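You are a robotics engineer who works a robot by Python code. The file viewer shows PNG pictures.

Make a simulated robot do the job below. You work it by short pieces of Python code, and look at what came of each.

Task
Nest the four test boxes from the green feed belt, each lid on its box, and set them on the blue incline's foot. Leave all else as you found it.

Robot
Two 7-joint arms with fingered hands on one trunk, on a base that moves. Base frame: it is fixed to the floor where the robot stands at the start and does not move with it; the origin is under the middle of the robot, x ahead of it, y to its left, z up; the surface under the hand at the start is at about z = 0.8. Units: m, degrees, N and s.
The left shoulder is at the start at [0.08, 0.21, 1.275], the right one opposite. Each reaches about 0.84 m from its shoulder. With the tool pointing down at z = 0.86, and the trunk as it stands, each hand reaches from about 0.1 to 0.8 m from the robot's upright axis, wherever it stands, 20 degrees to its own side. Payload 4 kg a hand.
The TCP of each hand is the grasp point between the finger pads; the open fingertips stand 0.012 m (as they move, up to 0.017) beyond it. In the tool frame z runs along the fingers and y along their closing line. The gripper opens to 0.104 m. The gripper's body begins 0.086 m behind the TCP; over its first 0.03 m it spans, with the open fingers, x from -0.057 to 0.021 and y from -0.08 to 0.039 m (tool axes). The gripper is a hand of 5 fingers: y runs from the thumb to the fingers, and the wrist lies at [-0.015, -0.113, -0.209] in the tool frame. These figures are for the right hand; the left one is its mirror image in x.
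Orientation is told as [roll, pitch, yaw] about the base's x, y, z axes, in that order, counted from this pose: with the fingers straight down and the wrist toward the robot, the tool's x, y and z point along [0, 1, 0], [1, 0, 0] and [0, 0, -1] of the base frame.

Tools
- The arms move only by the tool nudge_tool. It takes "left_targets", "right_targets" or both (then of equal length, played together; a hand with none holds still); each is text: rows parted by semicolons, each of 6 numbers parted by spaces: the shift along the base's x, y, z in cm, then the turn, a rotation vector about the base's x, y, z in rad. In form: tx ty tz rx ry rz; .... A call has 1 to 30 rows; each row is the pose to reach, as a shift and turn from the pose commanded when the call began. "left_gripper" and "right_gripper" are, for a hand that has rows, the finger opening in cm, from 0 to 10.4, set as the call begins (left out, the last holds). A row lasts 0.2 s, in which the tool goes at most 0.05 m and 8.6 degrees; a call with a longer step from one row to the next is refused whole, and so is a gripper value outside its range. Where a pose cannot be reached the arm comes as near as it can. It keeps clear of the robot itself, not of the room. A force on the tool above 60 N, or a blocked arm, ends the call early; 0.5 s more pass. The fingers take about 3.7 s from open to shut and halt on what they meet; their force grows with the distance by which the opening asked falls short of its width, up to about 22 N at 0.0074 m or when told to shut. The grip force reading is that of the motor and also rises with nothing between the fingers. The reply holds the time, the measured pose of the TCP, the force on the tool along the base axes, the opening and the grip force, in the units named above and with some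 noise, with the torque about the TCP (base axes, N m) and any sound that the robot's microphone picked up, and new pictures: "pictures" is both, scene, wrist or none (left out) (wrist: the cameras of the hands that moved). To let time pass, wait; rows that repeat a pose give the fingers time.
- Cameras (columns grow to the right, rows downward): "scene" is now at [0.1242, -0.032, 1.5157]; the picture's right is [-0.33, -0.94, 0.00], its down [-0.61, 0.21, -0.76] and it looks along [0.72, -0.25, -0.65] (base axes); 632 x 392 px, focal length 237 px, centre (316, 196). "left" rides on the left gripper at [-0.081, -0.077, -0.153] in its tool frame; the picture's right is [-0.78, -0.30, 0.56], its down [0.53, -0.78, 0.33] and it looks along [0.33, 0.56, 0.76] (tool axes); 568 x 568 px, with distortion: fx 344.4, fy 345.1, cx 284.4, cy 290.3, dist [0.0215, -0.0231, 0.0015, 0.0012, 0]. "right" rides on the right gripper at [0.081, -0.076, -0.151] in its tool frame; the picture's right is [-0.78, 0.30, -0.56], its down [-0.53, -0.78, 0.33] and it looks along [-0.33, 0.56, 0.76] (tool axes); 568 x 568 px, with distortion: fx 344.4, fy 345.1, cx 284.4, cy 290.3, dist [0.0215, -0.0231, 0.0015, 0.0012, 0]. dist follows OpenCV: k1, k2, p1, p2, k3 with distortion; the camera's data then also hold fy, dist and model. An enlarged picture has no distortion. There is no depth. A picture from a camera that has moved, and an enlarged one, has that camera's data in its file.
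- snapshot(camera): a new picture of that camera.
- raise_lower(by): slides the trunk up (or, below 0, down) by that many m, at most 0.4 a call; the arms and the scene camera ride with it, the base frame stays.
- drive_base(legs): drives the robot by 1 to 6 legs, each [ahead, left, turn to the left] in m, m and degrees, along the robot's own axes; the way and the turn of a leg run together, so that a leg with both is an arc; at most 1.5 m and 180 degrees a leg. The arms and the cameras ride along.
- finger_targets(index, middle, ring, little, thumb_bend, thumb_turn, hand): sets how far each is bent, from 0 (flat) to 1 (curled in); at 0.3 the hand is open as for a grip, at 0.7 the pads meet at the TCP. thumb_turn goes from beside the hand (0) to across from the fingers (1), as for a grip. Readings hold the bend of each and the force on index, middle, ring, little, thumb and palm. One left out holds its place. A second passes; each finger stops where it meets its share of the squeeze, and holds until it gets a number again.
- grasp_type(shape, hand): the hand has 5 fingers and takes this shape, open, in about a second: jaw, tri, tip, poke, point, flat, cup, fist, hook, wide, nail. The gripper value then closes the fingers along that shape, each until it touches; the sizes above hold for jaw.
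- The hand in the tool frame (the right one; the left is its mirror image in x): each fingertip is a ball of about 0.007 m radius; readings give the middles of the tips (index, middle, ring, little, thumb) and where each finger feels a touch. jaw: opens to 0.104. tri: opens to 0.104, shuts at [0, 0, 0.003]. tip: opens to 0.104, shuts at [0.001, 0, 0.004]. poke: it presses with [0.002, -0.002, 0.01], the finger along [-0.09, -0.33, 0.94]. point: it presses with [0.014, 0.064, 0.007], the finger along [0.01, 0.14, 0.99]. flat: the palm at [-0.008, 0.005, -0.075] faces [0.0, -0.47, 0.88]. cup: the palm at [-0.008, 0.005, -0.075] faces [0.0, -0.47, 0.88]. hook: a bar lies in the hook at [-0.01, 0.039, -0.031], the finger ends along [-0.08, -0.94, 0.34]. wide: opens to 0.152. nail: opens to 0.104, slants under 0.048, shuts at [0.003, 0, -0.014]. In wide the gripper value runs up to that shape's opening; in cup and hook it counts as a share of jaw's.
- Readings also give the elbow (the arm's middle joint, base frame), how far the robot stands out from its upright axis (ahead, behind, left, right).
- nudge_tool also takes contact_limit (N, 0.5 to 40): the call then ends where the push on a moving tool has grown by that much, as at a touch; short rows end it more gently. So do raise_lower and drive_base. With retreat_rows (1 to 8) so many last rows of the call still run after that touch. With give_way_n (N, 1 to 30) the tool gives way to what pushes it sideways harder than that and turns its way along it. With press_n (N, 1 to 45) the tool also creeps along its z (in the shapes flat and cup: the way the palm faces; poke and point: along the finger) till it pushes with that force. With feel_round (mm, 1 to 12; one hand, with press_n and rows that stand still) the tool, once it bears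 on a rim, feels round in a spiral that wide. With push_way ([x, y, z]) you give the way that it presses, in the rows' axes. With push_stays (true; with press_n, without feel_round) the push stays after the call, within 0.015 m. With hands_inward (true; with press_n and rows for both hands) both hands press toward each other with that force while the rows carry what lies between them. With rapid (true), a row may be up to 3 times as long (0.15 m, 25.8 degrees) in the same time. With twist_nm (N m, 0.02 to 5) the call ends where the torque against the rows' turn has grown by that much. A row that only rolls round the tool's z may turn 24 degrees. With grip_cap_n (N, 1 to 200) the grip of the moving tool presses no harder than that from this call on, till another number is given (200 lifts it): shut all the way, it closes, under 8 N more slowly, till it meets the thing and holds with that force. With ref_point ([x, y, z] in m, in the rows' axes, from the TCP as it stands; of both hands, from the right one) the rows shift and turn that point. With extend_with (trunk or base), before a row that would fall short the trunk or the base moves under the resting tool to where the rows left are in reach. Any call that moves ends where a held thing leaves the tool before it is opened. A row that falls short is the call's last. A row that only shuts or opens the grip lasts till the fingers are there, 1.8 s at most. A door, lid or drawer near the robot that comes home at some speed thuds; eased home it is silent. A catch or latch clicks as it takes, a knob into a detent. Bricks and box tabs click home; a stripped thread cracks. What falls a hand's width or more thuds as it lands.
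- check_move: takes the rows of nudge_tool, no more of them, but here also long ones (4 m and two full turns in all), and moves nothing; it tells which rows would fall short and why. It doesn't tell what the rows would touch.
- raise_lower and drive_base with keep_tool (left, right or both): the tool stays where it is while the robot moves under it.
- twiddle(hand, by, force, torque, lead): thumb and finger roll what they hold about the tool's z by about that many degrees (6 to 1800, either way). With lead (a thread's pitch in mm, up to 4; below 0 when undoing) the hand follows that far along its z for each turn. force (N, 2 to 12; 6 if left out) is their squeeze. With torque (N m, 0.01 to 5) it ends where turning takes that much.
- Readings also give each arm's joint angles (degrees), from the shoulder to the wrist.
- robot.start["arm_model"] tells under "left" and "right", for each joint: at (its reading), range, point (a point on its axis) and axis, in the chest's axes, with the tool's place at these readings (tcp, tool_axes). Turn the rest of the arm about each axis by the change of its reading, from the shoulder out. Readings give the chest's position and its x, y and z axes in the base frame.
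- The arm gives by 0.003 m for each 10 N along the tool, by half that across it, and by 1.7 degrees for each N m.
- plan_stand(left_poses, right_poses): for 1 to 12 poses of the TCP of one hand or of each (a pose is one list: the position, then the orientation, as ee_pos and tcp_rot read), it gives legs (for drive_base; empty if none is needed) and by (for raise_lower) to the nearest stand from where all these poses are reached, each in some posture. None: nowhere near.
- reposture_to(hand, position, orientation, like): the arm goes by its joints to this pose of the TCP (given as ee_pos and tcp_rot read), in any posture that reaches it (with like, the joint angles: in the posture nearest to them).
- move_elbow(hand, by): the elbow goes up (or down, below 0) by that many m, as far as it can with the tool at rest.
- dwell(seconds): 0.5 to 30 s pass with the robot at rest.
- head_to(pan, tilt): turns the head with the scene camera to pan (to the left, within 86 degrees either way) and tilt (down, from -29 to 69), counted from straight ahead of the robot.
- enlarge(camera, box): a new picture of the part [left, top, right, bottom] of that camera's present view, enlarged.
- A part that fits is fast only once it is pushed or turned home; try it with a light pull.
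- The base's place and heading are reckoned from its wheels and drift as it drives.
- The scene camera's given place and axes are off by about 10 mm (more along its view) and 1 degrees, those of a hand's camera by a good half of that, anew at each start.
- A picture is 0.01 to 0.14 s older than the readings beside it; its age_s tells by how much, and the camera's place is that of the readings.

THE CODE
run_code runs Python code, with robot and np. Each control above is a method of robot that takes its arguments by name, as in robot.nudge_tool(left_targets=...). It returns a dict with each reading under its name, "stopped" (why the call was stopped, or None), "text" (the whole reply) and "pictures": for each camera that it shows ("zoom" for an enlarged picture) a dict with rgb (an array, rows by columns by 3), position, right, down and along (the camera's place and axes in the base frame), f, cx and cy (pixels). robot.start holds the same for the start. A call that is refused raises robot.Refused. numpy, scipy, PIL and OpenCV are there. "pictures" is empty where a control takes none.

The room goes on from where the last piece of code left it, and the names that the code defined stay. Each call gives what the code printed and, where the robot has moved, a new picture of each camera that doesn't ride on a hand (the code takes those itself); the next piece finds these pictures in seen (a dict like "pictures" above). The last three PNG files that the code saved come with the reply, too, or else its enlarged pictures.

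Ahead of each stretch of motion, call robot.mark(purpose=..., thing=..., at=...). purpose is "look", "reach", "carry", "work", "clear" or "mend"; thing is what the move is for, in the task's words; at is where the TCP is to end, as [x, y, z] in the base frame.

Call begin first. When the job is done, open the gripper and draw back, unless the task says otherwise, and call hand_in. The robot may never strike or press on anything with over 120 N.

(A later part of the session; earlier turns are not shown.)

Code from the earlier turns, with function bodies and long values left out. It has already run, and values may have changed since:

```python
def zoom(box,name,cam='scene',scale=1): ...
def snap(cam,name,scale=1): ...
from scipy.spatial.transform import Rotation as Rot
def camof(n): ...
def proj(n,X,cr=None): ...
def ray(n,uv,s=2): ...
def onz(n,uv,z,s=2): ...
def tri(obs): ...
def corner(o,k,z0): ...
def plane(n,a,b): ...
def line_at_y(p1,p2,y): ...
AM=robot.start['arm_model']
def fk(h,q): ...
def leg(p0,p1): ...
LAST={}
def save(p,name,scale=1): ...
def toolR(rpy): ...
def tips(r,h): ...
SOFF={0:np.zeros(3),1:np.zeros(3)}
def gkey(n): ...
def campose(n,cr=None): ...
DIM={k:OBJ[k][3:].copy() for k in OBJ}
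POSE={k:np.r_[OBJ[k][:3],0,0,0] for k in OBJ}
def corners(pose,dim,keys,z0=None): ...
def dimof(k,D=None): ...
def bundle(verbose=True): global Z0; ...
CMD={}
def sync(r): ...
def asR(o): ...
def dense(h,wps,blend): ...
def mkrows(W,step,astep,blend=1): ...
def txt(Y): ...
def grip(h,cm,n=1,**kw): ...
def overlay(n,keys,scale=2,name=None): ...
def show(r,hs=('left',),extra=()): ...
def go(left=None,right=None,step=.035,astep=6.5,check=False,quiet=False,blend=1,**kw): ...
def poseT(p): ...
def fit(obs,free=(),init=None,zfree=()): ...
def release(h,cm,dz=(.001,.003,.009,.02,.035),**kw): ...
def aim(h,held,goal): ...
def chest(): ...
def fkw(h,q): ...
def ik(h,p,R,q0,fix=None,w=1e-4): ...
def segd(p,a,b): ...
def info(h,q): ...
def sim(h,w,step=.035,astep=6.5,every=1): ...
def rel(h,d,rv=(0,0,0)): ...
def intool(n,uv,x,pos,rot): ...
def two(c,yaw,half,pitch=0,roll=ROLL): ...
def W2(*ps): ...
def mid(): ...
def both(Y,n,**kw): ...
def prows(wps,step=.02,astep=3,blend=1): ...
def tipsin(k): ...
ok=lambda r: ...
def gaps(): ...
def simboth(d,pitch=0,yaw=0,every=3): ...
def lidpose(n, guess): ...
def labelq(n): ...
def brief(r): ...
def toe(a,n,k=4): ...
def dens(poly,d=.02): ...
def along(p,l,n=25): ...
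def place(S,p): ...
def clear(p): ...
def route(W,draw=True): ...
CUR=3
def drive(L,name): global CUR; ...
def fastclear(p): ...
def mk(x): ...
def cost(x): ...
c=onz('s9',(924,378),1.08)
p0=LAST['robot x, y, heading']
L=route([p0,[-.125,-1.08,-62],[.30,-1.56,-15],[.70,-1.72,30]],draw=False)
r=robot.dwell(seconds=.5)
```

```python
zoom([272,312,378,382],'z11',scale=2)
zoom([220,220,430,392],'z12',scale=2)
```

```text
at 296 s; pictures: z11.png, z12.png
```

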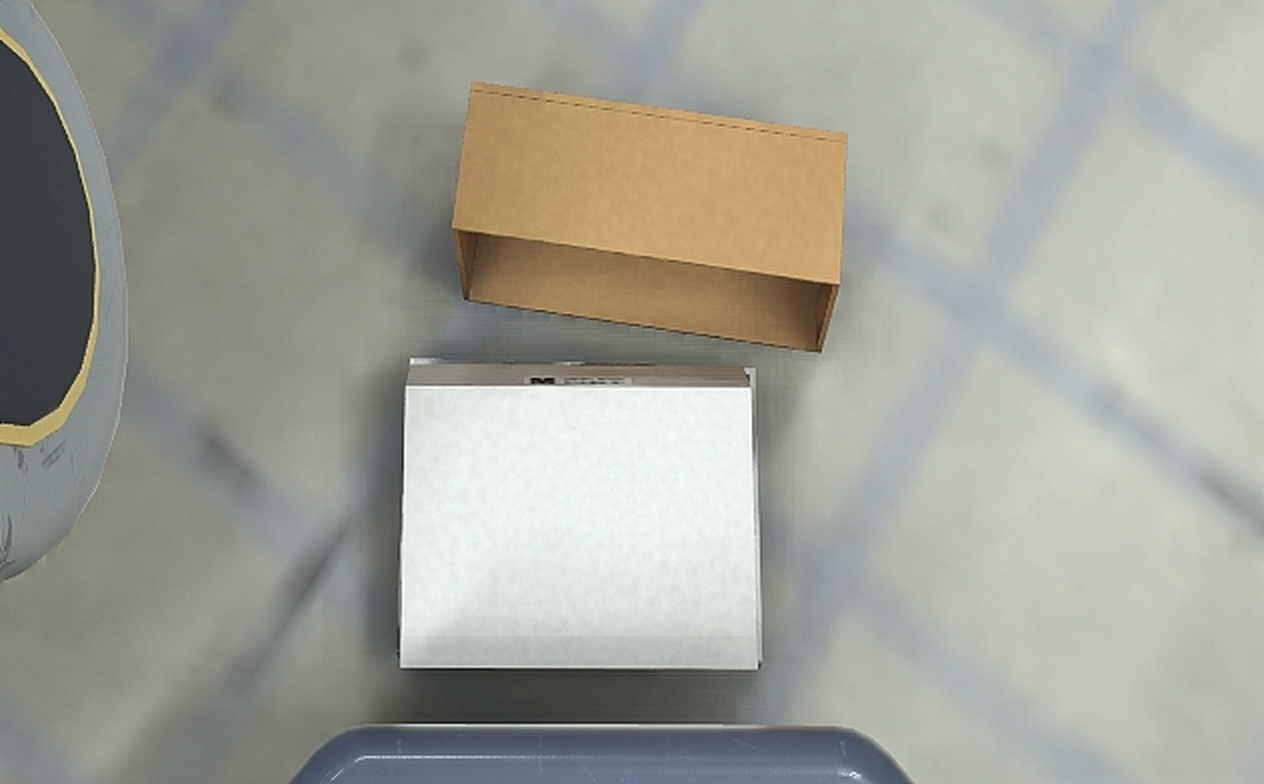

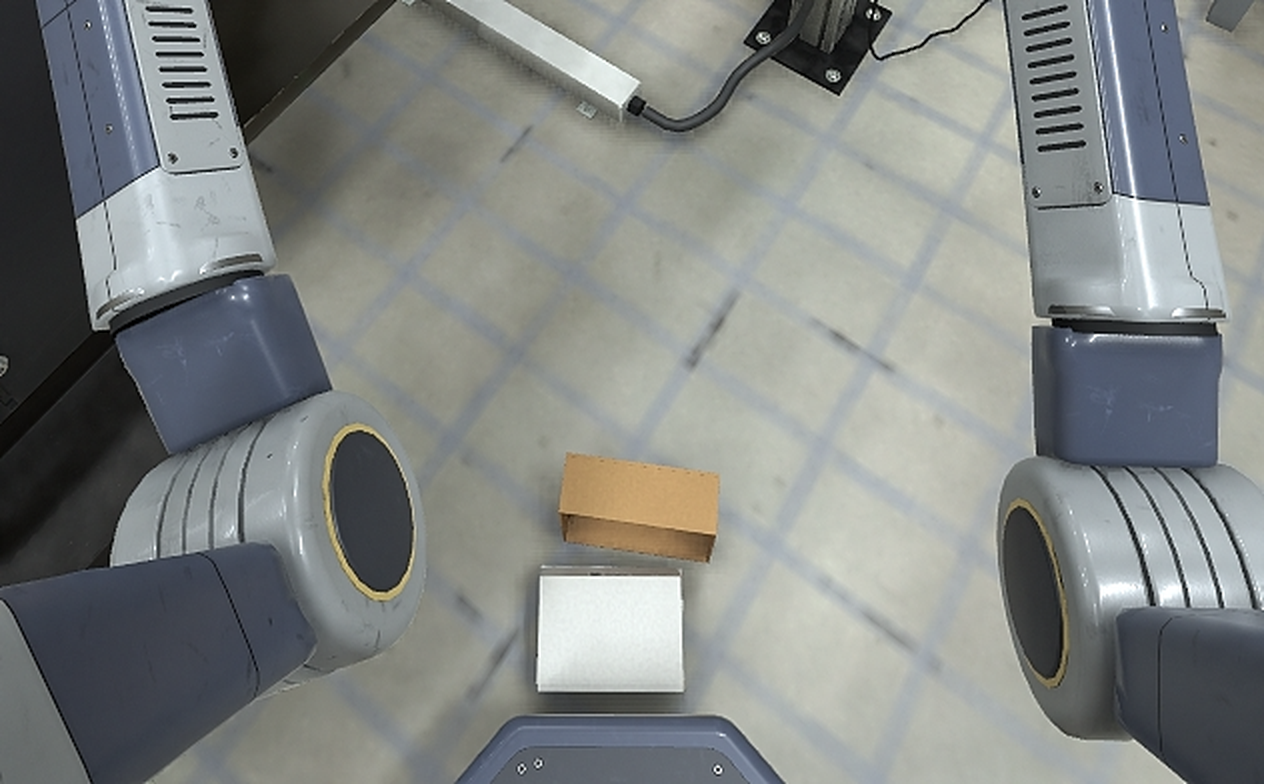

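```python
print(DIM)
B0=np.array([0.6879,-1.7264,30.5])
def toloc(X,B=None):
    B=B0 if B is None else B; h=np.radians(B[2]); d=np.array(X[:2])-B[:2]; return np.array([np.cos(h)*d[0]+np.sin(h)*d[1],-np.sin(h)*d[0]+np.cos(h)*d[1],X[2]])
for nm,n,uv,z in [('L top FL','z11',(472,82),.1437),('L top FR','z11',(848,133),.1437),('L top NL','z11',(453,228),.1437),('L top NR','z11',(839,284),.1437),('L low NL','z11',(465,299),0),('L low NR','z11',(822,352),0),
 ('M FL','z11',(406,386),.08),('M FR','z11',(751,388),.08),('M NL','z11',(401,667),.048),('M NR','z11',(758,668),.048),('Ml FL','z11',(410,358),.02),('Ml FR','z11',(757,368),.02),('Ml NR','z11',(762,661),.02),
 ('tray','s11',(552,434),.15),('tray','s11',(492,500),.15),('duct','s11',(650,490),0),('cab foot','s11',(742,480),0),('bench leg','s11',(908,452),0)]:
    X=onz(n,uv,z); print(nm,X,toloc(X))
```

```text
{'L': array([0.144, 0.179, 0.062]), 'Sl': array([0.08 , 0.148, 0.021]), 'Ml': array([0.116, 0.168, 0.021]), 'M': array([0.159, 0.108, 0.051]), 'Ll': array([0.152, 0.188, 0.021]), 'XS': array([0.041, 0.125, 0.031]), 'S': array([0.139, 0.072, 0.04 ])}
L top FL [ 1.088 -1.423  0.144] [0.499 0.058 0.144]
L top FR [ 1.16  -1.586  0.144] [ 0.478 -0.119  0.144]
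L top NL [ 1.031 -1.448  0.144] [0.437 0.066 0.144]
L top NR [ 1.102 -1.611  0.144] [ 0.415 -0.11   0.144]
L low NL [ 1.032 -1.448  0.   ] [0.438 0.066 0.   ]
L low NR [ 1.103 -1.611  0.   ] [ 0.416 -0.111  0.   ]
M FL [ 0.975 -1.454  0.08 ] [0.386 0.089 0.08 ]
M FR [ 1.057 -1.592  0.08 ] [ 0.386 -0.072  0.08 ]
M NL [ 0.887 -1.506  0.048] [0.284 0.088 0.048]
M NR [ 0.969 -1.644  0.048] [ 0.284 -0.072  0.048]
Ml FL [ 0.994 -1.441  0.02 ] [0.409 0.091 0.02 ]
Ml FR [ 1.077 -1.588  0.02 ] [ 0.405 -0.078  0.02 ]
Ml NR [ 0.976 -1.644  0.02 ] [ 0.29  -0.075  0.02 ]
tray [ 1.54  -0.842  0.15 ] [1.183 0.329 0.15 ]
tray [ 1.224 -0.839  0.15 ] [0.912 0.493 0.15 ]
duct [ 1.597 -1.223  0.   ] [ 1.039 -0.027  0.   ]
cab foot [ 1.806 -1.496  0.   ] [ 1.08  -0.369  0.   ]
bench leg [ 2.244 -1.997  0.   ] [ 1.204 -1.023  0.   ]
at 296 s; pictures: none, as the robot has not moved
```

```python
def frloc(X,B=None):
    B=B0 if B is None else B; h=np.radians(B[2]); return np.array([B[0]+np.cos(h)*X[0]-np.sin(h)*X[1],B[1]+np.sin(h)*X[0]+np.cos(h)*X[1],X[2]])
b=frloc([-.18,0,0]); tgt=b+.55*np.array([np.cos(np.radians(71)),np.sin(np.radians(71)),0]); print(b,tgt)
robot.mark(purpose='mend',thing='lid of the large test box',at=[float(tgt[0]),float(tgt[1]),.015])
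p0=LAST['robot x, y, heading']; l=leg(p0,[b[0],b[1],71]); print(l)
# clearance of the base's corners from the white box on the way
oct_=np.array([[.27,.112],[.27,-.112],[.112,-.27],[.112,.27]])
for q in along(p0,l,8): print(max(toloc([*c,0])[0] for c in place(oct_,q)).round(3),end=' ')
r=robot.drive_base(legs=[l]); CUR+=1; SOFF[CUR]=np.zeros(3); sync(r); brief(r); save(r['pictures']['scene'],'s12',2)
print(AM['left'])
```

```text
[ 0.533 -1.818  0.   ] [ 0.712 -1.298  0.   ]
[-0.1724, 0.0636, 40.5]
0.257 0.241 0.223 0.202 0.179 0.154 0.127 0.098 t 305.5 None [0.5252, -1.8218, 69.9]
  left [-2.7, 1.0, -0.2] ff 0.1 2.2 bend [0.3, 0.38, 0.97] tips [0.0, 0.0583, 0.0023] [-0.0012, -0.0557, 0.0011] touch [None, [-0.0079, -0.056, -0.0156]]
  right [2.7, -0.3, -0.5] ff 0.3 2.0 bend [0.32, 0.38, 0.97] tips [0.0001, 0.0582, 0.0014] [0.0024, -0.0552, 0.0021] touch [None, [0.0079, -0.0545, -0.0155]]
{'at': [-12.05, 21.67, -7.53, 110.34, -9.14, -96.52, 15.99], 'range': [[-107.0, 107.0], [-66.0, 124.0], [-147.0, 147.0], [2.0, 147.0], [-164.0, 164.0], [-115.0, 115.0], [-172.0, 172.0]], 'point': [[0.0772, 0.2104, 0.0702], [0.0774, 0.2103, 0.0002], [0.1101, 0.2034, -0.0834], [0.1688, 0.1936, -0.2857], [0.2224, 0.171, -0.2068], [0.3636, 0.1152, -0.0706], [0.4059, 0.1152, -0.1263]], 'axis': [[-0.002, 0.0003, 1.0], [-0.2087, -0.978, -0.0002], [-0.363, 0.0773, 0.9286], [-0.3259, -0.9442, -0.0488], [-0.6923, 0.2735, -0.6677], [-0.2195, -0.9614, -0.1661], [-0.6043, 0.0003, 0.7968]], 'slides': [False, False, False, False, False, False, False], 'tcp': [0.4778, 0.1001, -0.2794], 'tool_axes': [[0.0, 1.0, -0.0003], [1.0, 0.0, 0.0031], [0.0031, -0.0003, -1.0]]}
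at 306 s; pictures: scene, s12.png
```

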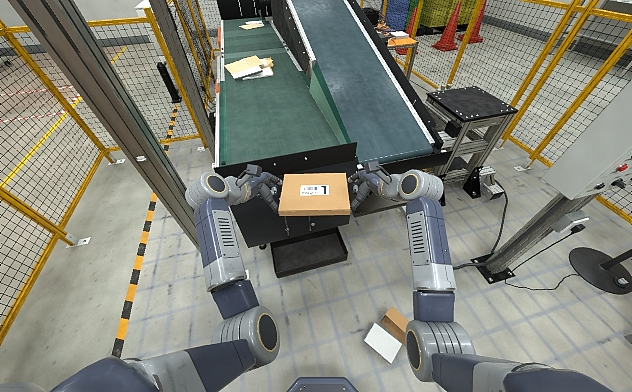

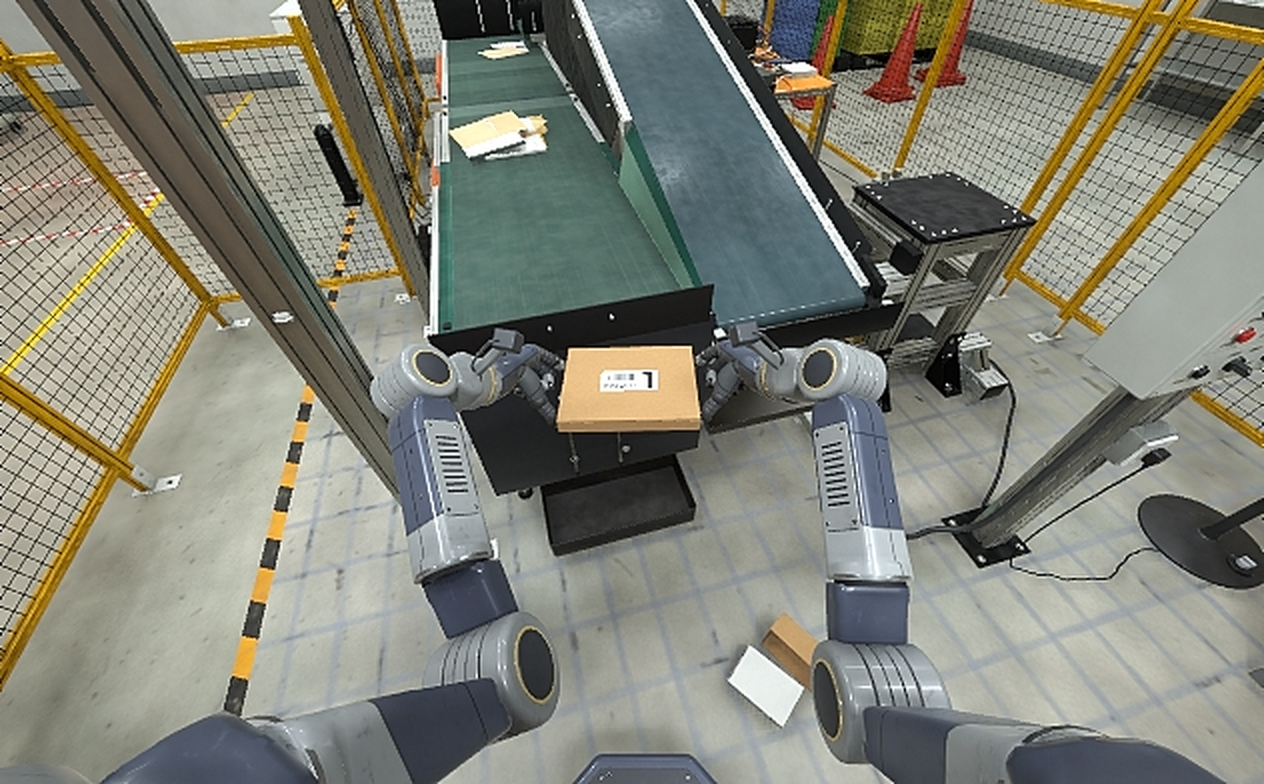

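```python
B1=np.array(LAST['robot x, y, heading'])
print('tray',toloc(onz('s12',(555,555),0),B1),toloc(onz('s12',(695,518),0),B1),'guard',toloc(onz('s12',(437,335),.936),B1),toloc(onz('s12',(497,494),.47),B1))
o,d=ray('s12',(630,755)); ol=toloc(o,B1); dl=toloc(o+d,B1)-ol; print('base top',ol+dl*(.27-ol[0])/dl[0])
r=robot.raise_lower(by=-.4); sync(r); brief(r)
r=robot.raise_lower(by=-.2); sync(r); brief(r); print(r['chest position'],r['left_elbow'],r['right_elbow'],r['trunk travel left (down, up)'])
c=(CMD['left'][0]+CMD['right'][0])/2; print(toloc(c,B1))
simboth(frloc([.55,0,.09],B1)-c,every=6)
```

```text
tray [0.796 0.29  0.   ] [ 0.929 -0.185 -0.   ] guard [0.82  0.387 0.936] [0.749 0.366 0.47 ]
base top [ 0.27   0.035 -0.027]
t 312.9 None [0.5252, -1.8218, 69.9]
  left [-1.2, 0.6, -0.5] ff 0.0 1.4 bend [0.3, 0.38, 0.97] tips [0.0, 0.0583, 0.0023] [-0.0022, -0.0551, 0.0017] touch [None, [-0.0088, -0.0565, -0.0159]]
  right [1.6, 0.3, -0.4] ff 0.3 1.2 bend [0.31, 0.38, 0.97] tips [0.0001, 0.0582, 0.0014] [0.0024, -0.0552, 0.0021] touch [[0.0081, 0.0563, -0.0077], [0.0094, -0.0552, -0.0172]]
t 316.0 None [0.5252, -1.8218, 69.9]
  left [-1.2, 0.3, -0.8] ff 0.1 1.4 bend [0.3, 0.38, 0.97] tips [0.0, 0.0583, 0.0023] [-0.0022, -0.0551, 0.0017] touch [None, [-0.0087, -0.0556, -0.0164]]
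  right [1.4, -0.3, 0.2] ff 0.2 1.2 bend [0.31, 0.38, 0.97] tips [0.0001, 0.0582, 0.0014] [0.0024, -0.0552, 0.0021] touch [None, [0.0094, -0.0551, -0.0158]]
[0.527, -1.8214, 0.7002] [0.4792, -1.5698, 0.4481] [0.7914, -1.6884, 0.4326] [-0.076, 0.764]
[0.601 0.016 0.403]
left
0 [-24.  36.  43.  82.  17. -78.  -4.] 0.0 {'elbow': array([ 0.478, -1.569,  0.448]), 'tcp': array([ 0.628, -1.222,  0.399]), 'cam_fore': np.float64(0.117), 'tilt': np.float64(37.5)}
6 [-26.  29.  45.  77.  22. -70.  -8.] 0.0 {'elbow': array([ 0.462, -1.594,  0.432]), 'tcp': array([ 0.628, -1.232,  0.336]), 'cam_fore': np.float64(0.117), 'tilt': np.float64(37.5)}
12 [-27.  25.  47.  70.  27. -60. -14.] 0.0 {'elbow': array([ 0.448, -1.611,  0.422]), 'tcp': array([ 0.627, -1.243,  0.272]), 'cam_fore': np.float64(0.117), 'tilt': np.float64(37.5)}
18 [-26.  23.  48.  60.  33. -51. -24.] 0.0 {'elbow': array([ 0.44 , -1.616,  0.418]), 'tcp': array([ 0.627, -1.254,  0.207]), 'cam_fore': np.float64(0.117), 'tilt': np.float64(37.5)}
24 [-22.  24.  49.  45.  41. -43. -38.] 0.0 {'elbow': array([ 0.44 , -1.606,  0.421]), 'tcp': array([ 0.626, -1.265,  0.142]), 'cam_fore': np.float64(0.117), 'tilt': np.float64(37.5)}
30 [-14.  28.  51.  26.  47. -37. -57.] 0.0 {'elbow': array([ 0.441, -1.578,  0.43 ]), 'tcp': array([ 0.626, -1.274,  0.088]), 'cam_fore': np.float64(0.117), 'tilt': np.float64(37.5)}
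right
0 [ -2.  30.   4.  82.  29. -71.  14.] 0.0 {'elbow': array([ 0.79 , -1.693,  0.431]), 'tcp': array([ 0.805, -1.284,  0.402]), 'cam_fore': np.float64(0.117), 'tilt': np.float64(37.6)}
6 [ -2.  24.   4.  77.  31. -62.   8.] 0.0 {'elbow': array([ 0.781, -1.72 ,  0.418]), 'tcp': array([ 0.805, -1.294,  0.34 ]), 'cam_fore': np.float64(0.117), 'tilt': np.float64(37.6)}
12 [ -2.  20.   5.  70.  36. -54.   0.] 0.0 {'elbow': array([ 0.775, -1.739,  0.412]), 'tcp': array([ 0.804, -1.305,  0.275]), 'cam_fore': np.float64(0.117), 'tilt': np.float64(37.6)}
18 [ -1.  19.   5.  60.  43. -45. -11.] 0.0 {'elbow': array([ 0.773, -1.747,  0.409]), 'tcp': array([ 0.804, -1.316,  0.21 ]), 'cam_fore': np.float64(0.117), 'tilt': np.float64(37.6)}
24 [ -1.  20.   6.  45.  54. -37. -27.] 0.0 {'elbow': array([ 0.775, -1.74 ,  0.411]), 'tcp': array([ 0.803, -1.327,  0.146]), 'cam_fore': np.float64(0.117), 'tilt': np.float64(37.6)}
30 [ -1.  25.  10.  27.  69. -32. -49.] 0.0 {'elbow': array([ 0.782, -1.717,  0.42 ]), 'tcp': array([ 0.803, -1.336,  0.092]), 'cam_fore': np.float64(0.117), 'tilt': np.float64(37.6)}
at 316 s; pictures: scene
```

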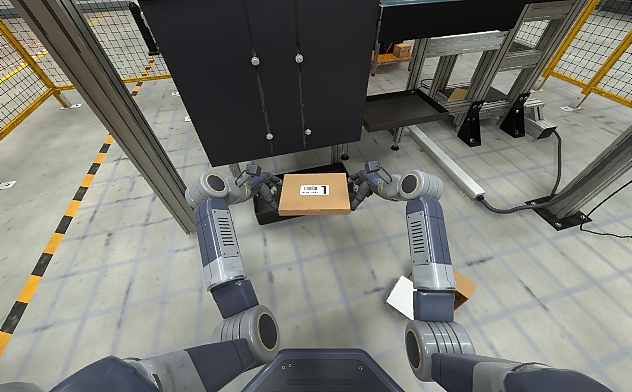

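```python
r=robot.raise_lower(by=-.074); sync(r); brief(r)
c=(CMD['left'][0]+CMD['right'][0])/2; d=frloc([.54,0.01,.024],B1)-c
r=go(left=[rel('left',d)],right=[rel('right',d)],step=.014,astep=2)
snap('left','l_13',1); snap('right','r_13',1); snap('scene','s13',2)
```

```text
t 319.6 None [0.5252, -1.8218, 69.9]
  left [-2.1, 0.5, -0.9] ff 0.1 1.4 bend [0.3, 0.38, 0.97] tips [0.0, 0.0583, 0.0023] [-0.0022, -0.0551, 0.0017] touch [None, [-0.0087, -0.0561, -0.0152]]
  right [0.2, 0.0, -0.2] ff 0.5 1.0 bend [0.31, 0.38, 0.97] tips [0.0001, 0.0582, 0.0014] [0.0012, -0.0546, 0.0019] touch [[0.0081, 0.0562, -0.0061], [0.0091, -0.0557, -0.0156]]
t 325.9 stopped None base [0.5252, -1.8218, 69.9] chest [0.5279, -1.8205, 0.6267]
left {'ee_pos': [0.6114, -1.2797, 0.0229], 'tcp_rot': [-37.3, 0.0, 72.7], 'ft_force': [-0.5, 0.5, 0.1], 'wrist_torque': [-0.02, -0.03, 0.0], 'finger_gap': 0.0844, 'finger_force': 0.0, 'shape': 'tip', 'bend': [0.37, 0.93, 0.95, 0.96, 0.38, 0.97], 'finger forces': [0.5, 0.0, 0.0, 0.1, 0.7, 0.1], 'fingertips': [[0.0006, 0.0486, 0.0042], [0.0078, -0.0027, -0.0468], [0.025, -0.0069, -0.0561], [0.0354, -0.0075, -0.0624], [-0.0022, -0.0551, 0.0017]], 'touch': [[-0.0084, 0.049, -0.006], None, None, None, [-0.0088, -0.056, -0.0159]], 'joint angles': [-17.1, 23.8, 49.5, 34.5, 48.0, -40.2, -52.5], 'elbow': [0.4366, -1.5996, 0.3455], "joints allow a turn about the tool's z of": [20.0, -100.0]}
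right {'ee_pos': [0.7905, -1.3415, 0.0252], 'tcp_rot': [37.5, 0.3, 67.5], 'ft_force': [0.8, 0.0, 0.5], 'wrist_torque': [0.01, 0.03, 0.04], 'finger_gap': 0.0922, 'finger_force': 0.1, 'shape': 'tip', 'bend': [0.3, 0.93, 0.95, 0.96, 0.38, 0.97], 'finger forces': [0.0, 0.0, 0.0, 0.0, 1.0, 0.1], 'fingertips': [[0.001, 0.0585, 0.0026], [-0.0082, -0.0038, -0.0472], [-0.0248, -0.0073, -0.0564], [-0.0363, -0.0079, -0.062], [0.0017, -0.054, 0.0008]], 'touch': [None, None, None, None, [0.0089, -0.0563, -0.0158]], 'joint angles': [-1.9, 20.1, 6.5, 35.3, 66.8, -31.3, -41.6], 'elbow': [0.777, -1.7369, 0.3365], "joints allow a turn about the tool's z of": [0.0, -20.0]}
at 327 s; pictures: scene, l_13.png, r_13.png, s13.png
```

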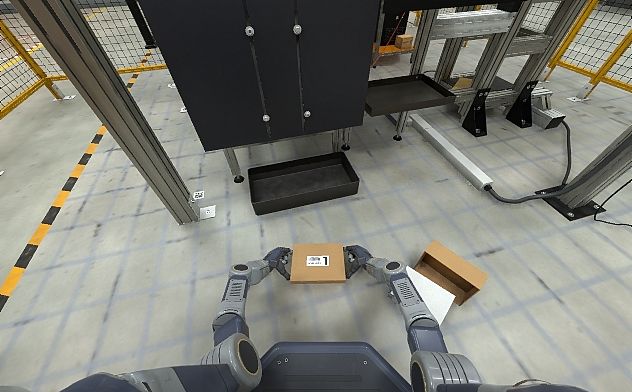

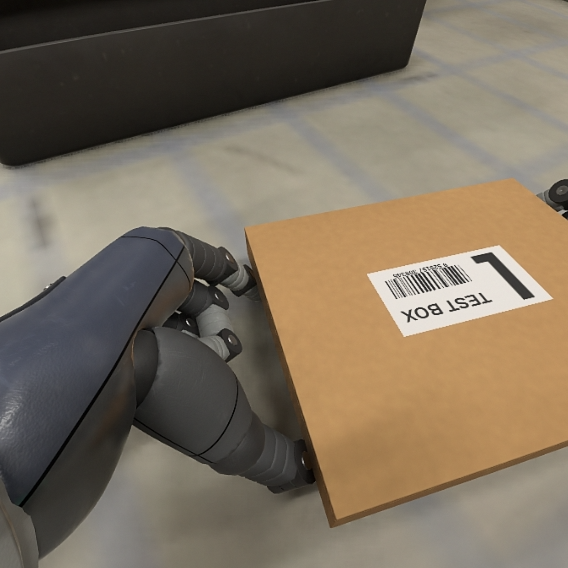

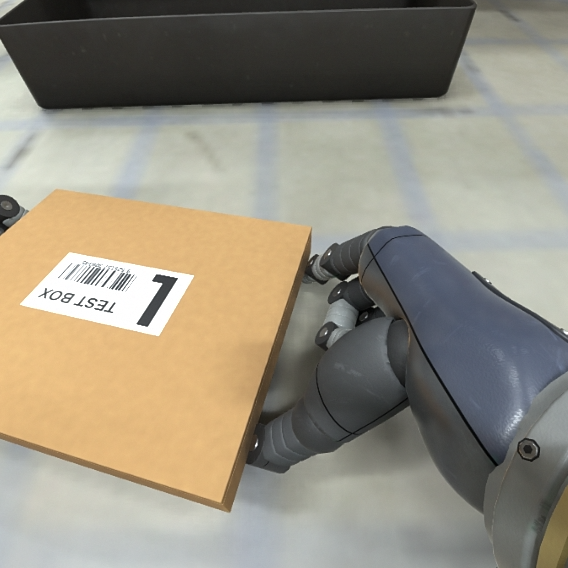

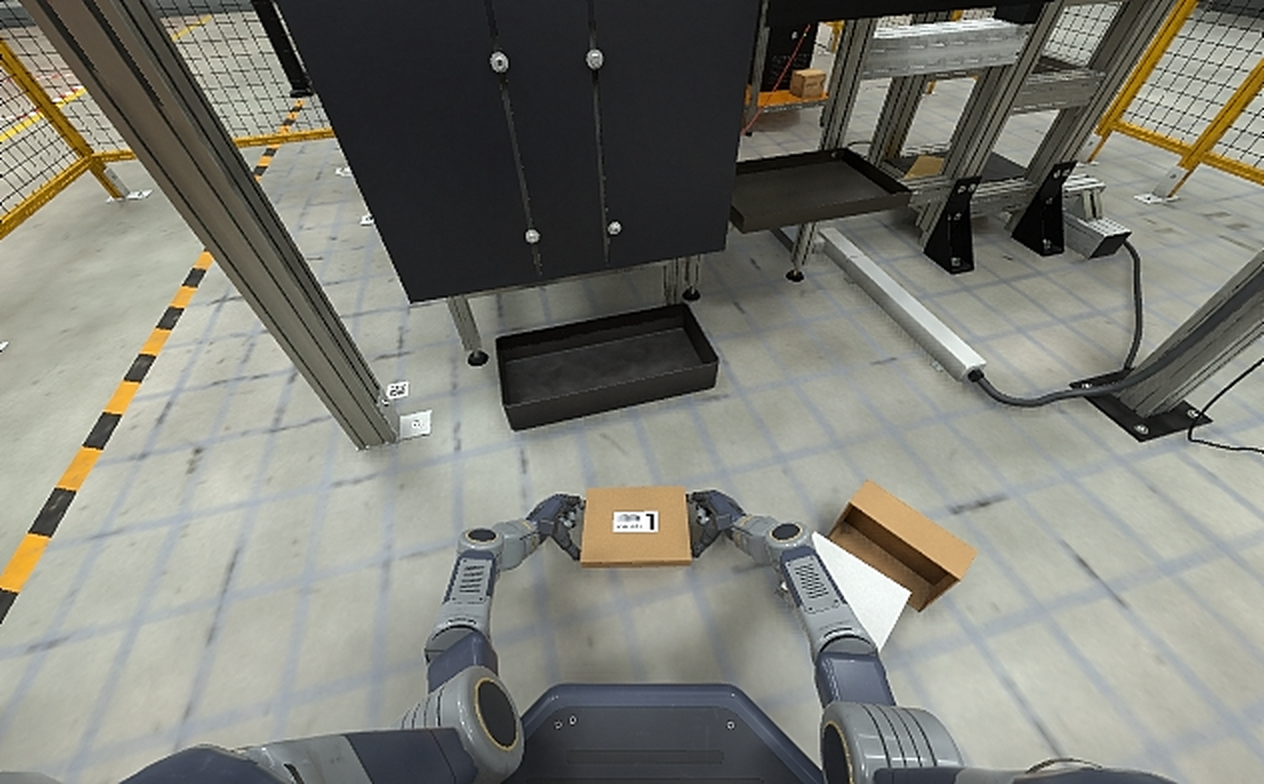

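```python
def V(x,y,z,B=None):
    h=np.radians(LAST['robot x, y, heading'][2] if B is None else B[2]); return np.array([np.cos(h)*x-np.sin(h)*y,np.sin(h)*x+np.cos(h)*y,z])
r=go(left=[rel('left',V(0,0,-.010)),rel('left',V(0,.018,-.010))],right=[rel('right',V(0,0,-.011)),rel('right',V(0,-.018,-.011))],step=.004,contact_limit=6)
snap('left','l_14',1); snap('right','r_14',1)
```

```text
t 331.2 stopped None base [0.5252, -1.8218, 69.9] chest [0.5279, -1.8204, 0.6267]
left {'ee_pos': [0.596, -1.2728, 0.0122], 'tcp_rot': [-37.4, -0.1, 72.6], 'ft_force': [0.5, 0.1, 0.0], 'wrist_torque': [0.0, -0.03, -0.01], 'finger_gap': 0.0985, 'finger_force': 0.1, 'shape': 'tip', 'bend': [0.31, 0.93, 0.95, 0.96, 0.33, 0.97], 'finger forces': [0.0, 0.0, 0.0, 0.0, 0.0, 0.0], 'fingertips': [[-0.0012, 0.0577, 0.0031], [0.0078, -0.0027, -0.0468], [0.025, -0.0069, -0.0561], [0.0354, -0.0075, -0.0624], [-0.001, -0.059, 0.0015]], 'joint angles': [-10.5, 26.2, 49.2, 28.5, 47.5, -40.8, -58.2], 'elbow': [0.4303, -1.5809, 0.3528], "joints allow a turn about the tool's z of": [20.0, -100.0]}
right {'ee_pos': [0.8065, -1.3474, 0.0122], 'tcp_rot': [37.5, 0.3, 67.4], 'ft_force': [-0.4, 0.2, -0.3], 'wrist_torque': [0.0, 0.05, 0.01], 'finger_gap': 0.0994, 'finger_force': 0.1, 'shape': 'tip', 'bend': [0.3, 0.93, 0.95, 0.96, 0.33, 0.97], 'finger forces': [0.0, 0.1, 0.0, 0.0, 0.0, 0.0], 'fingertips': [[-0.0006, 0.0578, 0.0019], [-0.0082, -0.0038, -0.0472], [-0.0248, -0.0073, -0.0564], [-0.0363, -0.0079, -0.062], [-0.0003, -0.0595, 0.0012]], 'joint angles': [0.7, 22.4, 8.2, 29.5, 70.4, -32.6, -49.6], 'elbow': [0.7832, -1.7259, 0.3432], "joints allow a turn about the tool's z of": [0.0, -20.0]}
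at 331 s; pictures: scene, l_14.png, r_14.png
```

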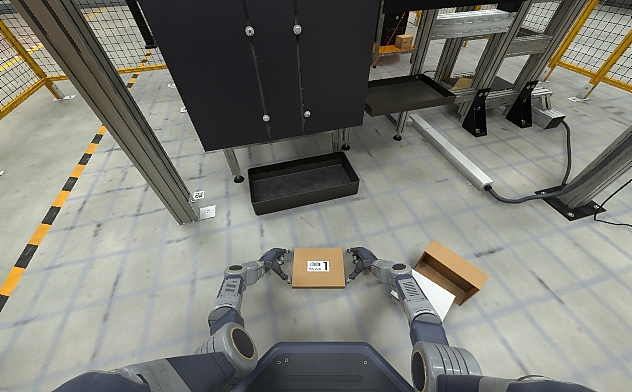

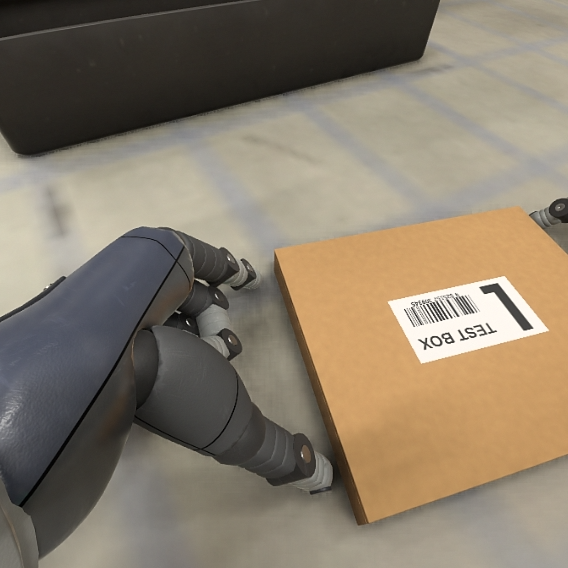

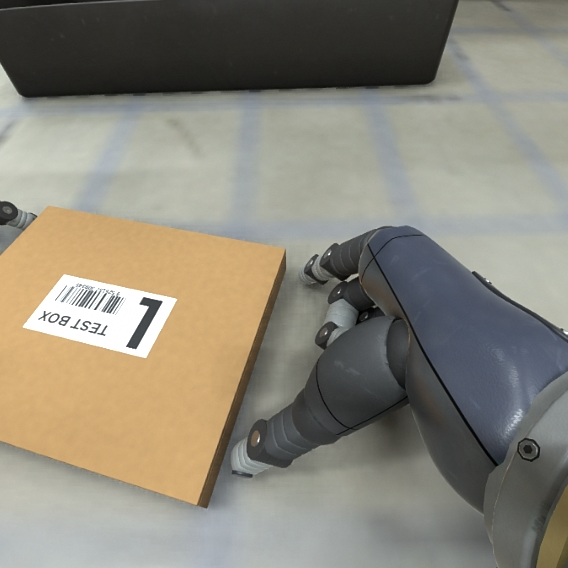

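```python
def here(): return np.array(LAST['robot x, y, heading'],float)
def LP(x,y,z,rpy=None,B=None):
    B=here() if B is None else B
    R=None if rpy is None else Rot.from_euler('z',B[2],degrees=True).as_matrix()@(toolR(rpy) if np.ndim(rpy)==1 else rpy)
    return (frloc([x,y,z],B),R)
m=frloc([.345,.008,.06]); robot.mark(purpose='mend',thing='medium test box',at=m.tolist())
r=go(left=[rel('left',V(0,.01,.05)),LP(.50,.19,.19,[-25,0,0])],right=[rel('right',V(0,-.01,.05)),LP(.52,-.15,.16,[35,0,0]),LP(.50,-.22,.19,[35,0,0])])
snap('scene','s15',2); zoom([375,225,505,335],'z15',scale=2)
r=robot.drive_base(legs=[[0,0,-39.4]]); CUR+=1; SOFF[CUR]=np.zeros(3); sync(r); show(r,()); save(r['pictures']['scene'],'s16',2)
snap('left','l_16',2); snap('right','r_16',2); zoom([265,215,375,310],'z16',scale=2)
```

```text
Traceback (most recent call last):
  File "code119", line 7, in <module>
    r=go(left=[rel('left',V(0,.01,.05)),LP(.50,.19,.19,[-25,0,0])],right=[rel('right',V(0,-.01,.05)),LP(.52,-.15,.16,[35,0,0]),LP(.50,-.22,.19,[35,0,0])])
  File "code21", line 4, in go
    rows=mkrows(W,step,astep,blend); a={h+'_targets':txt(Y) for h,Y in rows.items()}
  File "code15", line 13, in mkrows
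    K={h:dense(h,w,blend) for h,w in W.items()}; X=np.hstack(list(K.values()))
                                                   ~~~~~~~~~^^^^^^^^^^^^^^^^^^
ValueError: all the input array dimensions except for the concatenation axis must match exactly, but along dimension 0, the array at index 0 has size 3 and the array at index 1 has size 4
at 331 s; pictures: none, as the robot has not moved
```

```python
r=go(left=[rel('left',V(0,.01,.05)),LP(.51,.17,.15,[-28,0,0]),LP(.50,.19,.19,[-25,0,0])],right=[rel('right',V(0,-.01,.05)),LP(.52,-.15,.16,[35,0,0]),LP(.50,-.22,.19,[35,0,0])])
snap('scene','s15',2); zoom([375,225,505,335],'z15',scale=2)
r=robot.drive_base(legs=[[0,0,-39.4]]); CUR+=1; SOFF[CUR]=np.zeros(3); sync(r); show(r,()); save(r['pictures']['scene'],'s16',2)
snap('left','l_16',2); snap('right','r_16',2); zoom([265,215,375,310],'z16',scale=2)
```

```text
t 333.5 stopped None base [0.5252, -1.8218, 69.9] chest [0.5269, -1.8209, 0.6259]
left {'ee_pos': [0.5182, -1.2873, 0.1888], 'tcp_rot': [-24.7, 0.0, 70.1], 'ft_force': [0.8, 0.4, 0.5], 'wrist_torque': [0.03, 0.02, -0.01], 'finger_gap': 0.0986, 'finger_force': 0.1, 'shape': 'tip', 'bend': [0.3, 0.93, 0.95, 0.96, 0.33, 0.97], 'finger forces': [0.0, 0.0, 0.0, 0.1, 0.1, 0.0], 'fingertips': [[-0.0012, 0.0577, 0.0031], [0.0078, -0.0027, -0.0468], [0.025, -0.0069, -0.0561], [0.0354, -0.0075, -0.0624], [-0.001, -0.059, 0.0015]], 'joint angles': [-25.5, 10.6, 47.1, 87.7, 27.4, -68.1, -19.0], 'elbow': [0.398, -1.6586, 0.3273], "joints allow a turn about the tool's z of": [150.0, -190.0]}
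right {'ee_pos': [0.905, -1.4273, 0.1898], 'tcp_rot': [35.0, 0.0, 70.0], 'ft_force': [-0.8, 0.1, 0.6], 'wrist_torque': [-0.01, -0.01, 0.01], 'finger_gap': 0.0994, 'finger_force': 0.1, 'shape': 'tip', 'bend': [0.3, 0.93, 0.95, 0.96, 0.33, 0.97], 'finger forces': [0.0, 0.1, 0.1, 0.0, 0.0, 0.0], 'fingertips': [[-0.0006, 0.0578, 0.0019], [-0.0082, -0.0038, -0.0472], [-0.0248, -0.0073, -0.0564], [-0.0363, -0.0079, -0.062], [-0.0003, -0.0595, 0.0012]], 'joint angles': [16.3, 11.2, 10.7, 80.1, 43.8, -71.3, -22.2], 'elbow': [0.773, -1.7852, 0.3304], "joints allow a turn about the tool's z of": [170.0, -90.0]}
t 335.6 stopped None base [0.5265, -1.8226, 28.9] chest [0.5287, -1.8225, 0.6263]
at 336 s; pictures: scene, l_16.png, r_16.png, z16.png
```

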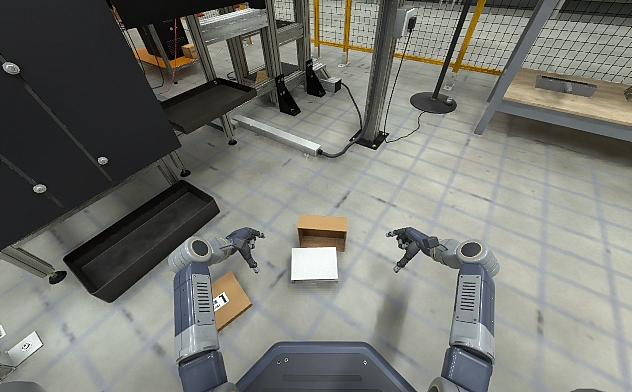

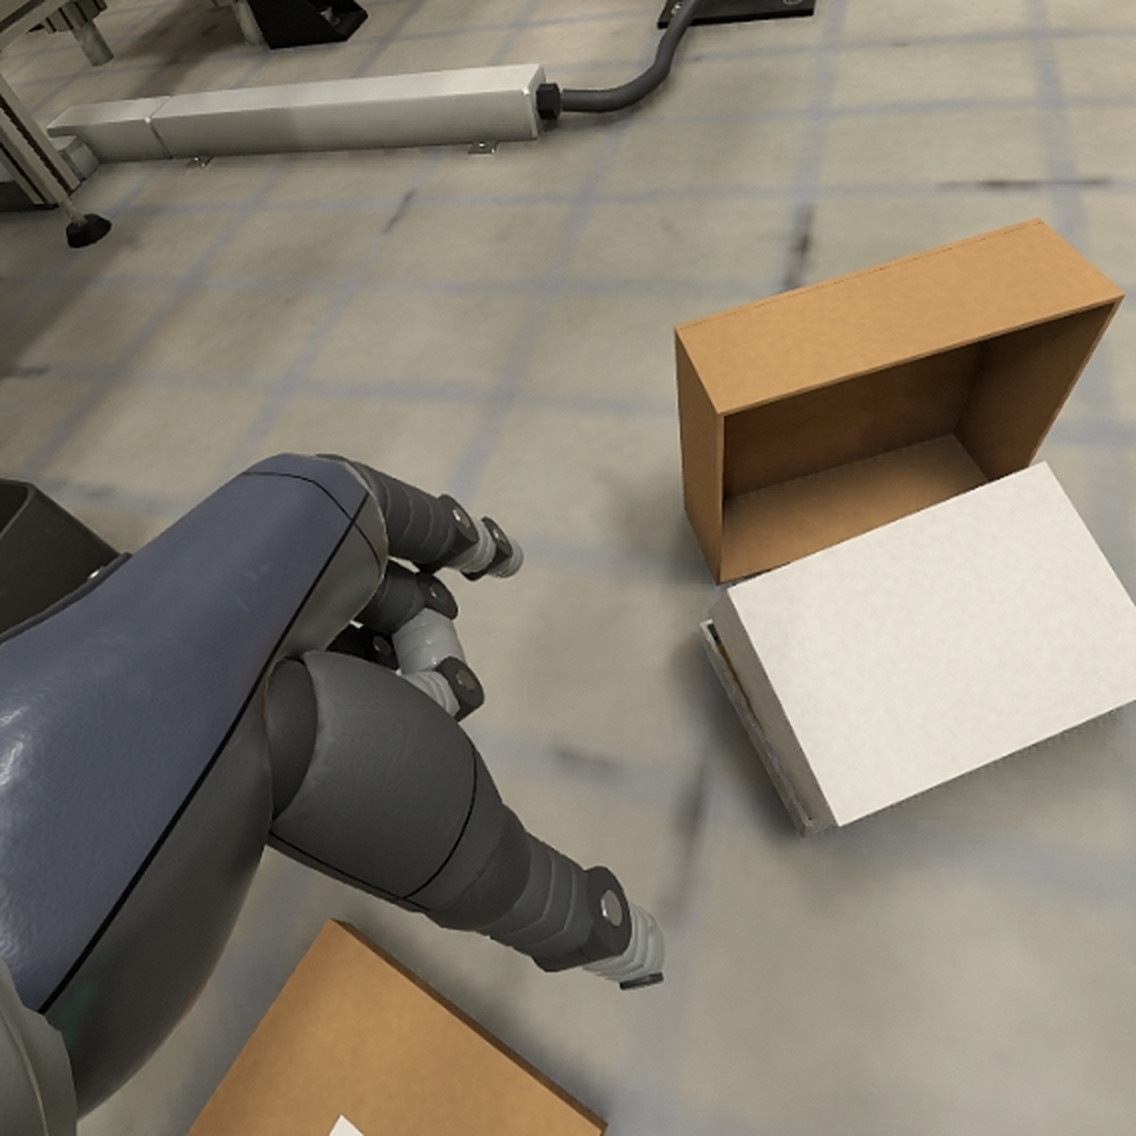

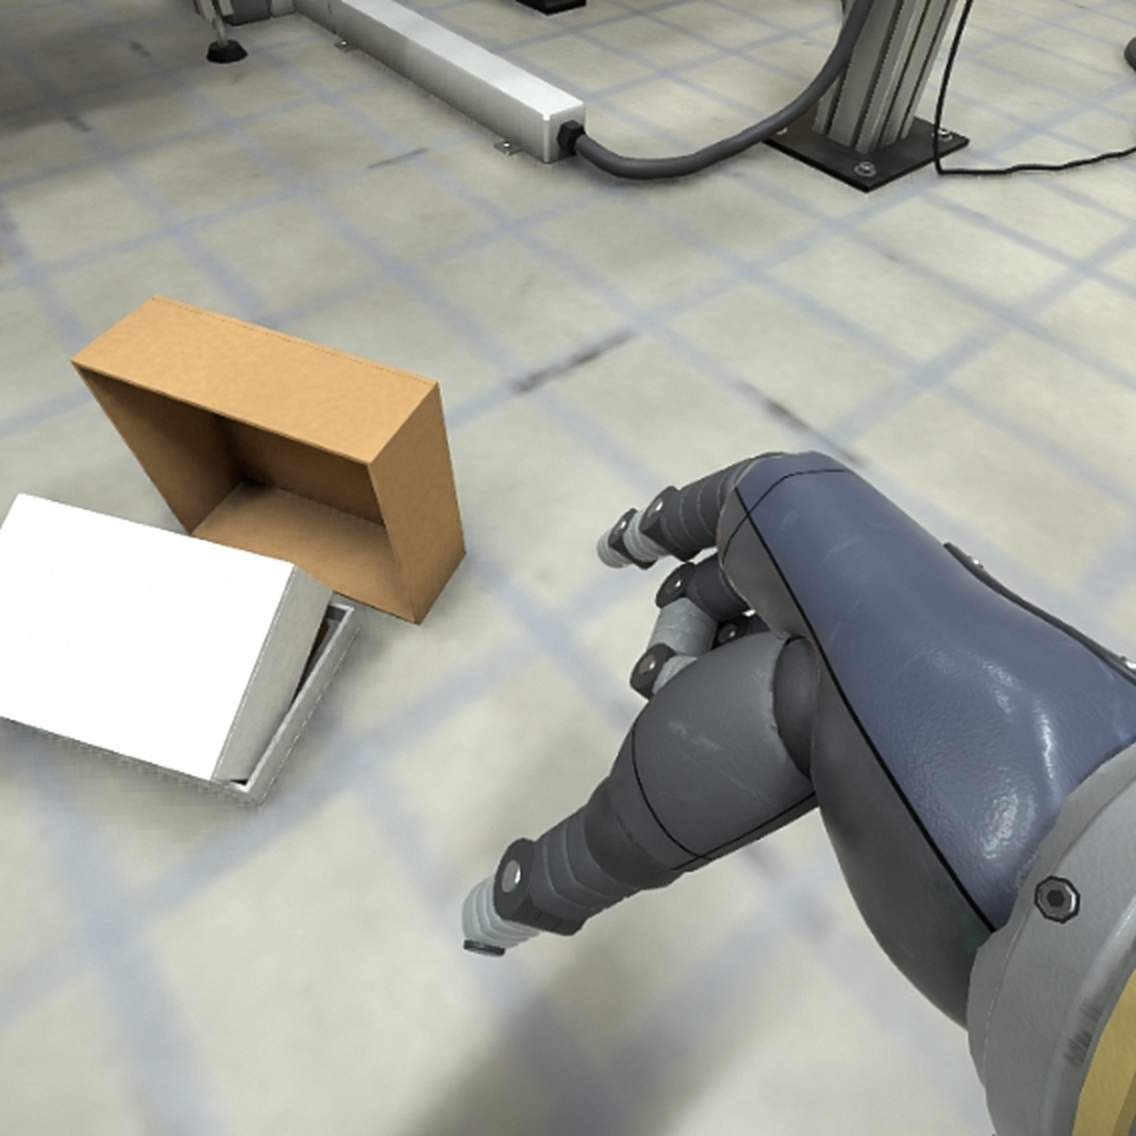

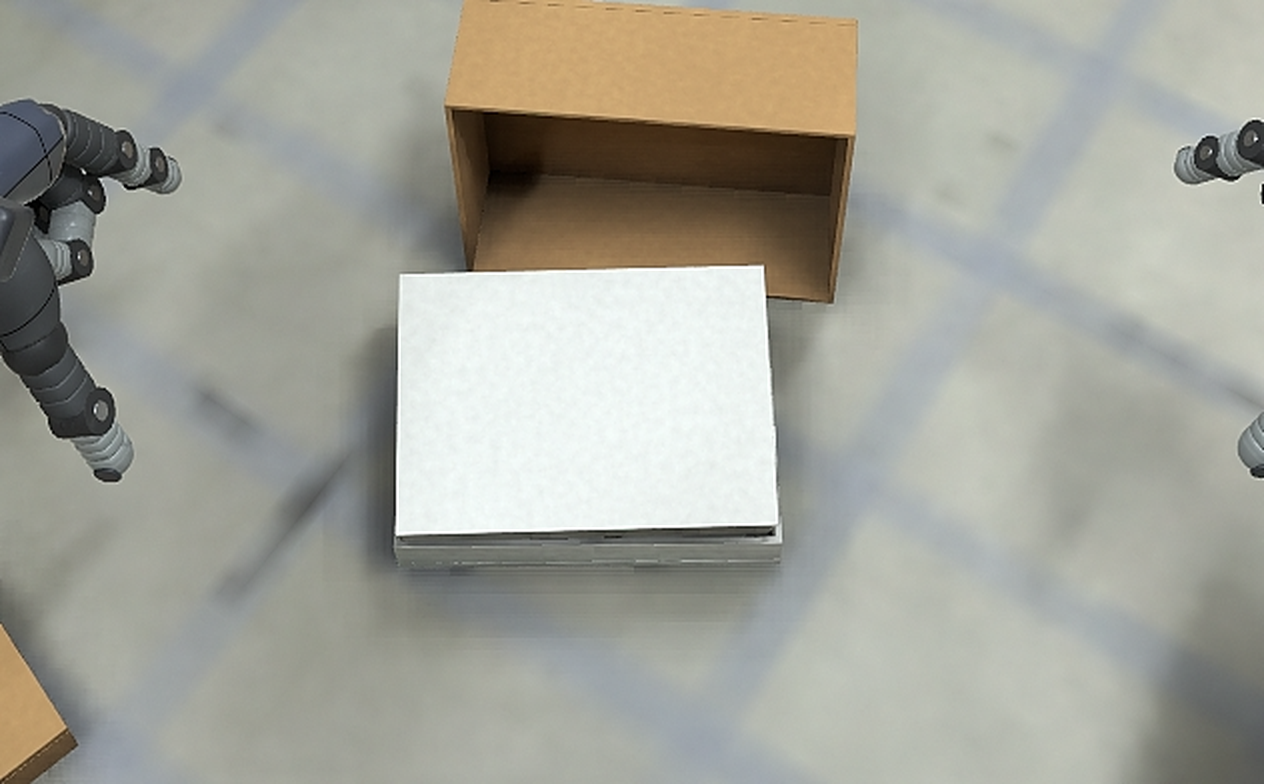

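```python
Z0=0.0; B2=here(); DIM['Ls']=DIM['L'][[2,1,0]]
hd=np.radians(B2[2])
def ini(x,y,yaw=0,dz=0,roll=0,pitch=0): X=frloc([x,y,0],here()); return [X[0],X[1],np.radians(here()[2]+yaw),dz,np.radians(roll),np.radians(pitch)]
def lp(k): q=POSE[k]; X=toloc([q[0],q[1],q[3]],here()); print(k,'local',X.round(4),'roll,pitch,yaw',np.degrees([q[4],q[5],q[2]]).round(2)-[0,0,here()[2]]); return X
np.set_printoptions(precision=4,suppress=True)
obs={'M_u':{'z16':{'tFL':(400,275),'tFR':(764,266),'tNL':(397,536),'tNR':(777,525)},'l_16':{'tFL':(727,588),'tFR':(1046,462),'tNL':(839,825)},'r_16':{'tFL':(21,494),'tFR':(294,563),'tNR':(211,780)}},
 'Ml_u':{'z16':{'tNR':(783,536),'bNR':(779,563),'bNL':(398,567),'tNL':(394,540)},'l_16':{'tFL':(700,622),'tNL':(806,836)},'r_16':{'tFR':(355,607),'tNR':(249,800),'bNR':(259,808)}},
 'Ls_1':{'z16':{'tNL':(445,106),'tNR':(856,135),'tFR':(858,19),'bNR':(834,303)},'l_16':{'tFL':(675,328),'tFR':(1039,218),'tNL':(719,415),'tNR':(1124,296),'bNL':(718,585)},'r_16':{'tFL':(156,296),'tFR':(439,382),'tNL':(71,361),'tNR':(371,463),'bNR':(418,624),'bFR':(466,553)}}}
fit(obs,free=('M_u','Ml_u','Ls_1'),init={'M_u':ini(.53,.01,0,.018,0,-18),'Ml_u':ini(.53,.01),'Ls_1':ini(.64,-.01,-5)})
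for k in obs: lp(k)
zoom([80,270,200,420],'r_16z',cam='right',scale=2); zoom([330,280,450,430],'l_16z',cam='left',scale=2)
```

```text
[('M_u', 'z16', 1.2), ('M_u', 'l_16', 1.5), ('M_u', 'r_16', 1.5), ('Ml_u', 'z16', 7.0), ('Ml_u', 'l_16', 8.9), ('Ml_u', 'r_16', 6.8), ('Ls_1', 'z16', 1.1), ('Ls_1', 'l_16', 1.8), ('Ls_1', 'r_16', 3.3)]
M_u [ 0.9876 -1.5427  0.023 ] rpy [  0.75 -20.91  30.09] sd [0.0008 0.0008 0.0008] [0.33 0.54 0.13]
Ml_u [ 0.9852 -1.5451 -0.0008] rpy [ 0.4   0.26 29.11] sd [0.0008 0.0008 0.0012] [0.65 0.87 0.27]
Ls_1 [ 1.0975 -1.5199 -0.0025] rpy [-0.09 -0.36 23.24] sd [0.0008 0.0008 0.0007] [0.16 0.2  0.17]
M_u local [0.539  0.0222 0.023 ] roll,pitch,yaw [  0.75 -20.91   1.19]
Ml_u local [ 0.5357  0.0213 -0.0008] roll,pitch,yaw [0.4  0.26 0.21]
Ls_1 local [ 0.6462 -0.0109 -0.0025] roll,pitch,yaw [-0.09 -0.36 -5.66]
at 336 s; pictures: r_16z.png, l_16z.png
```

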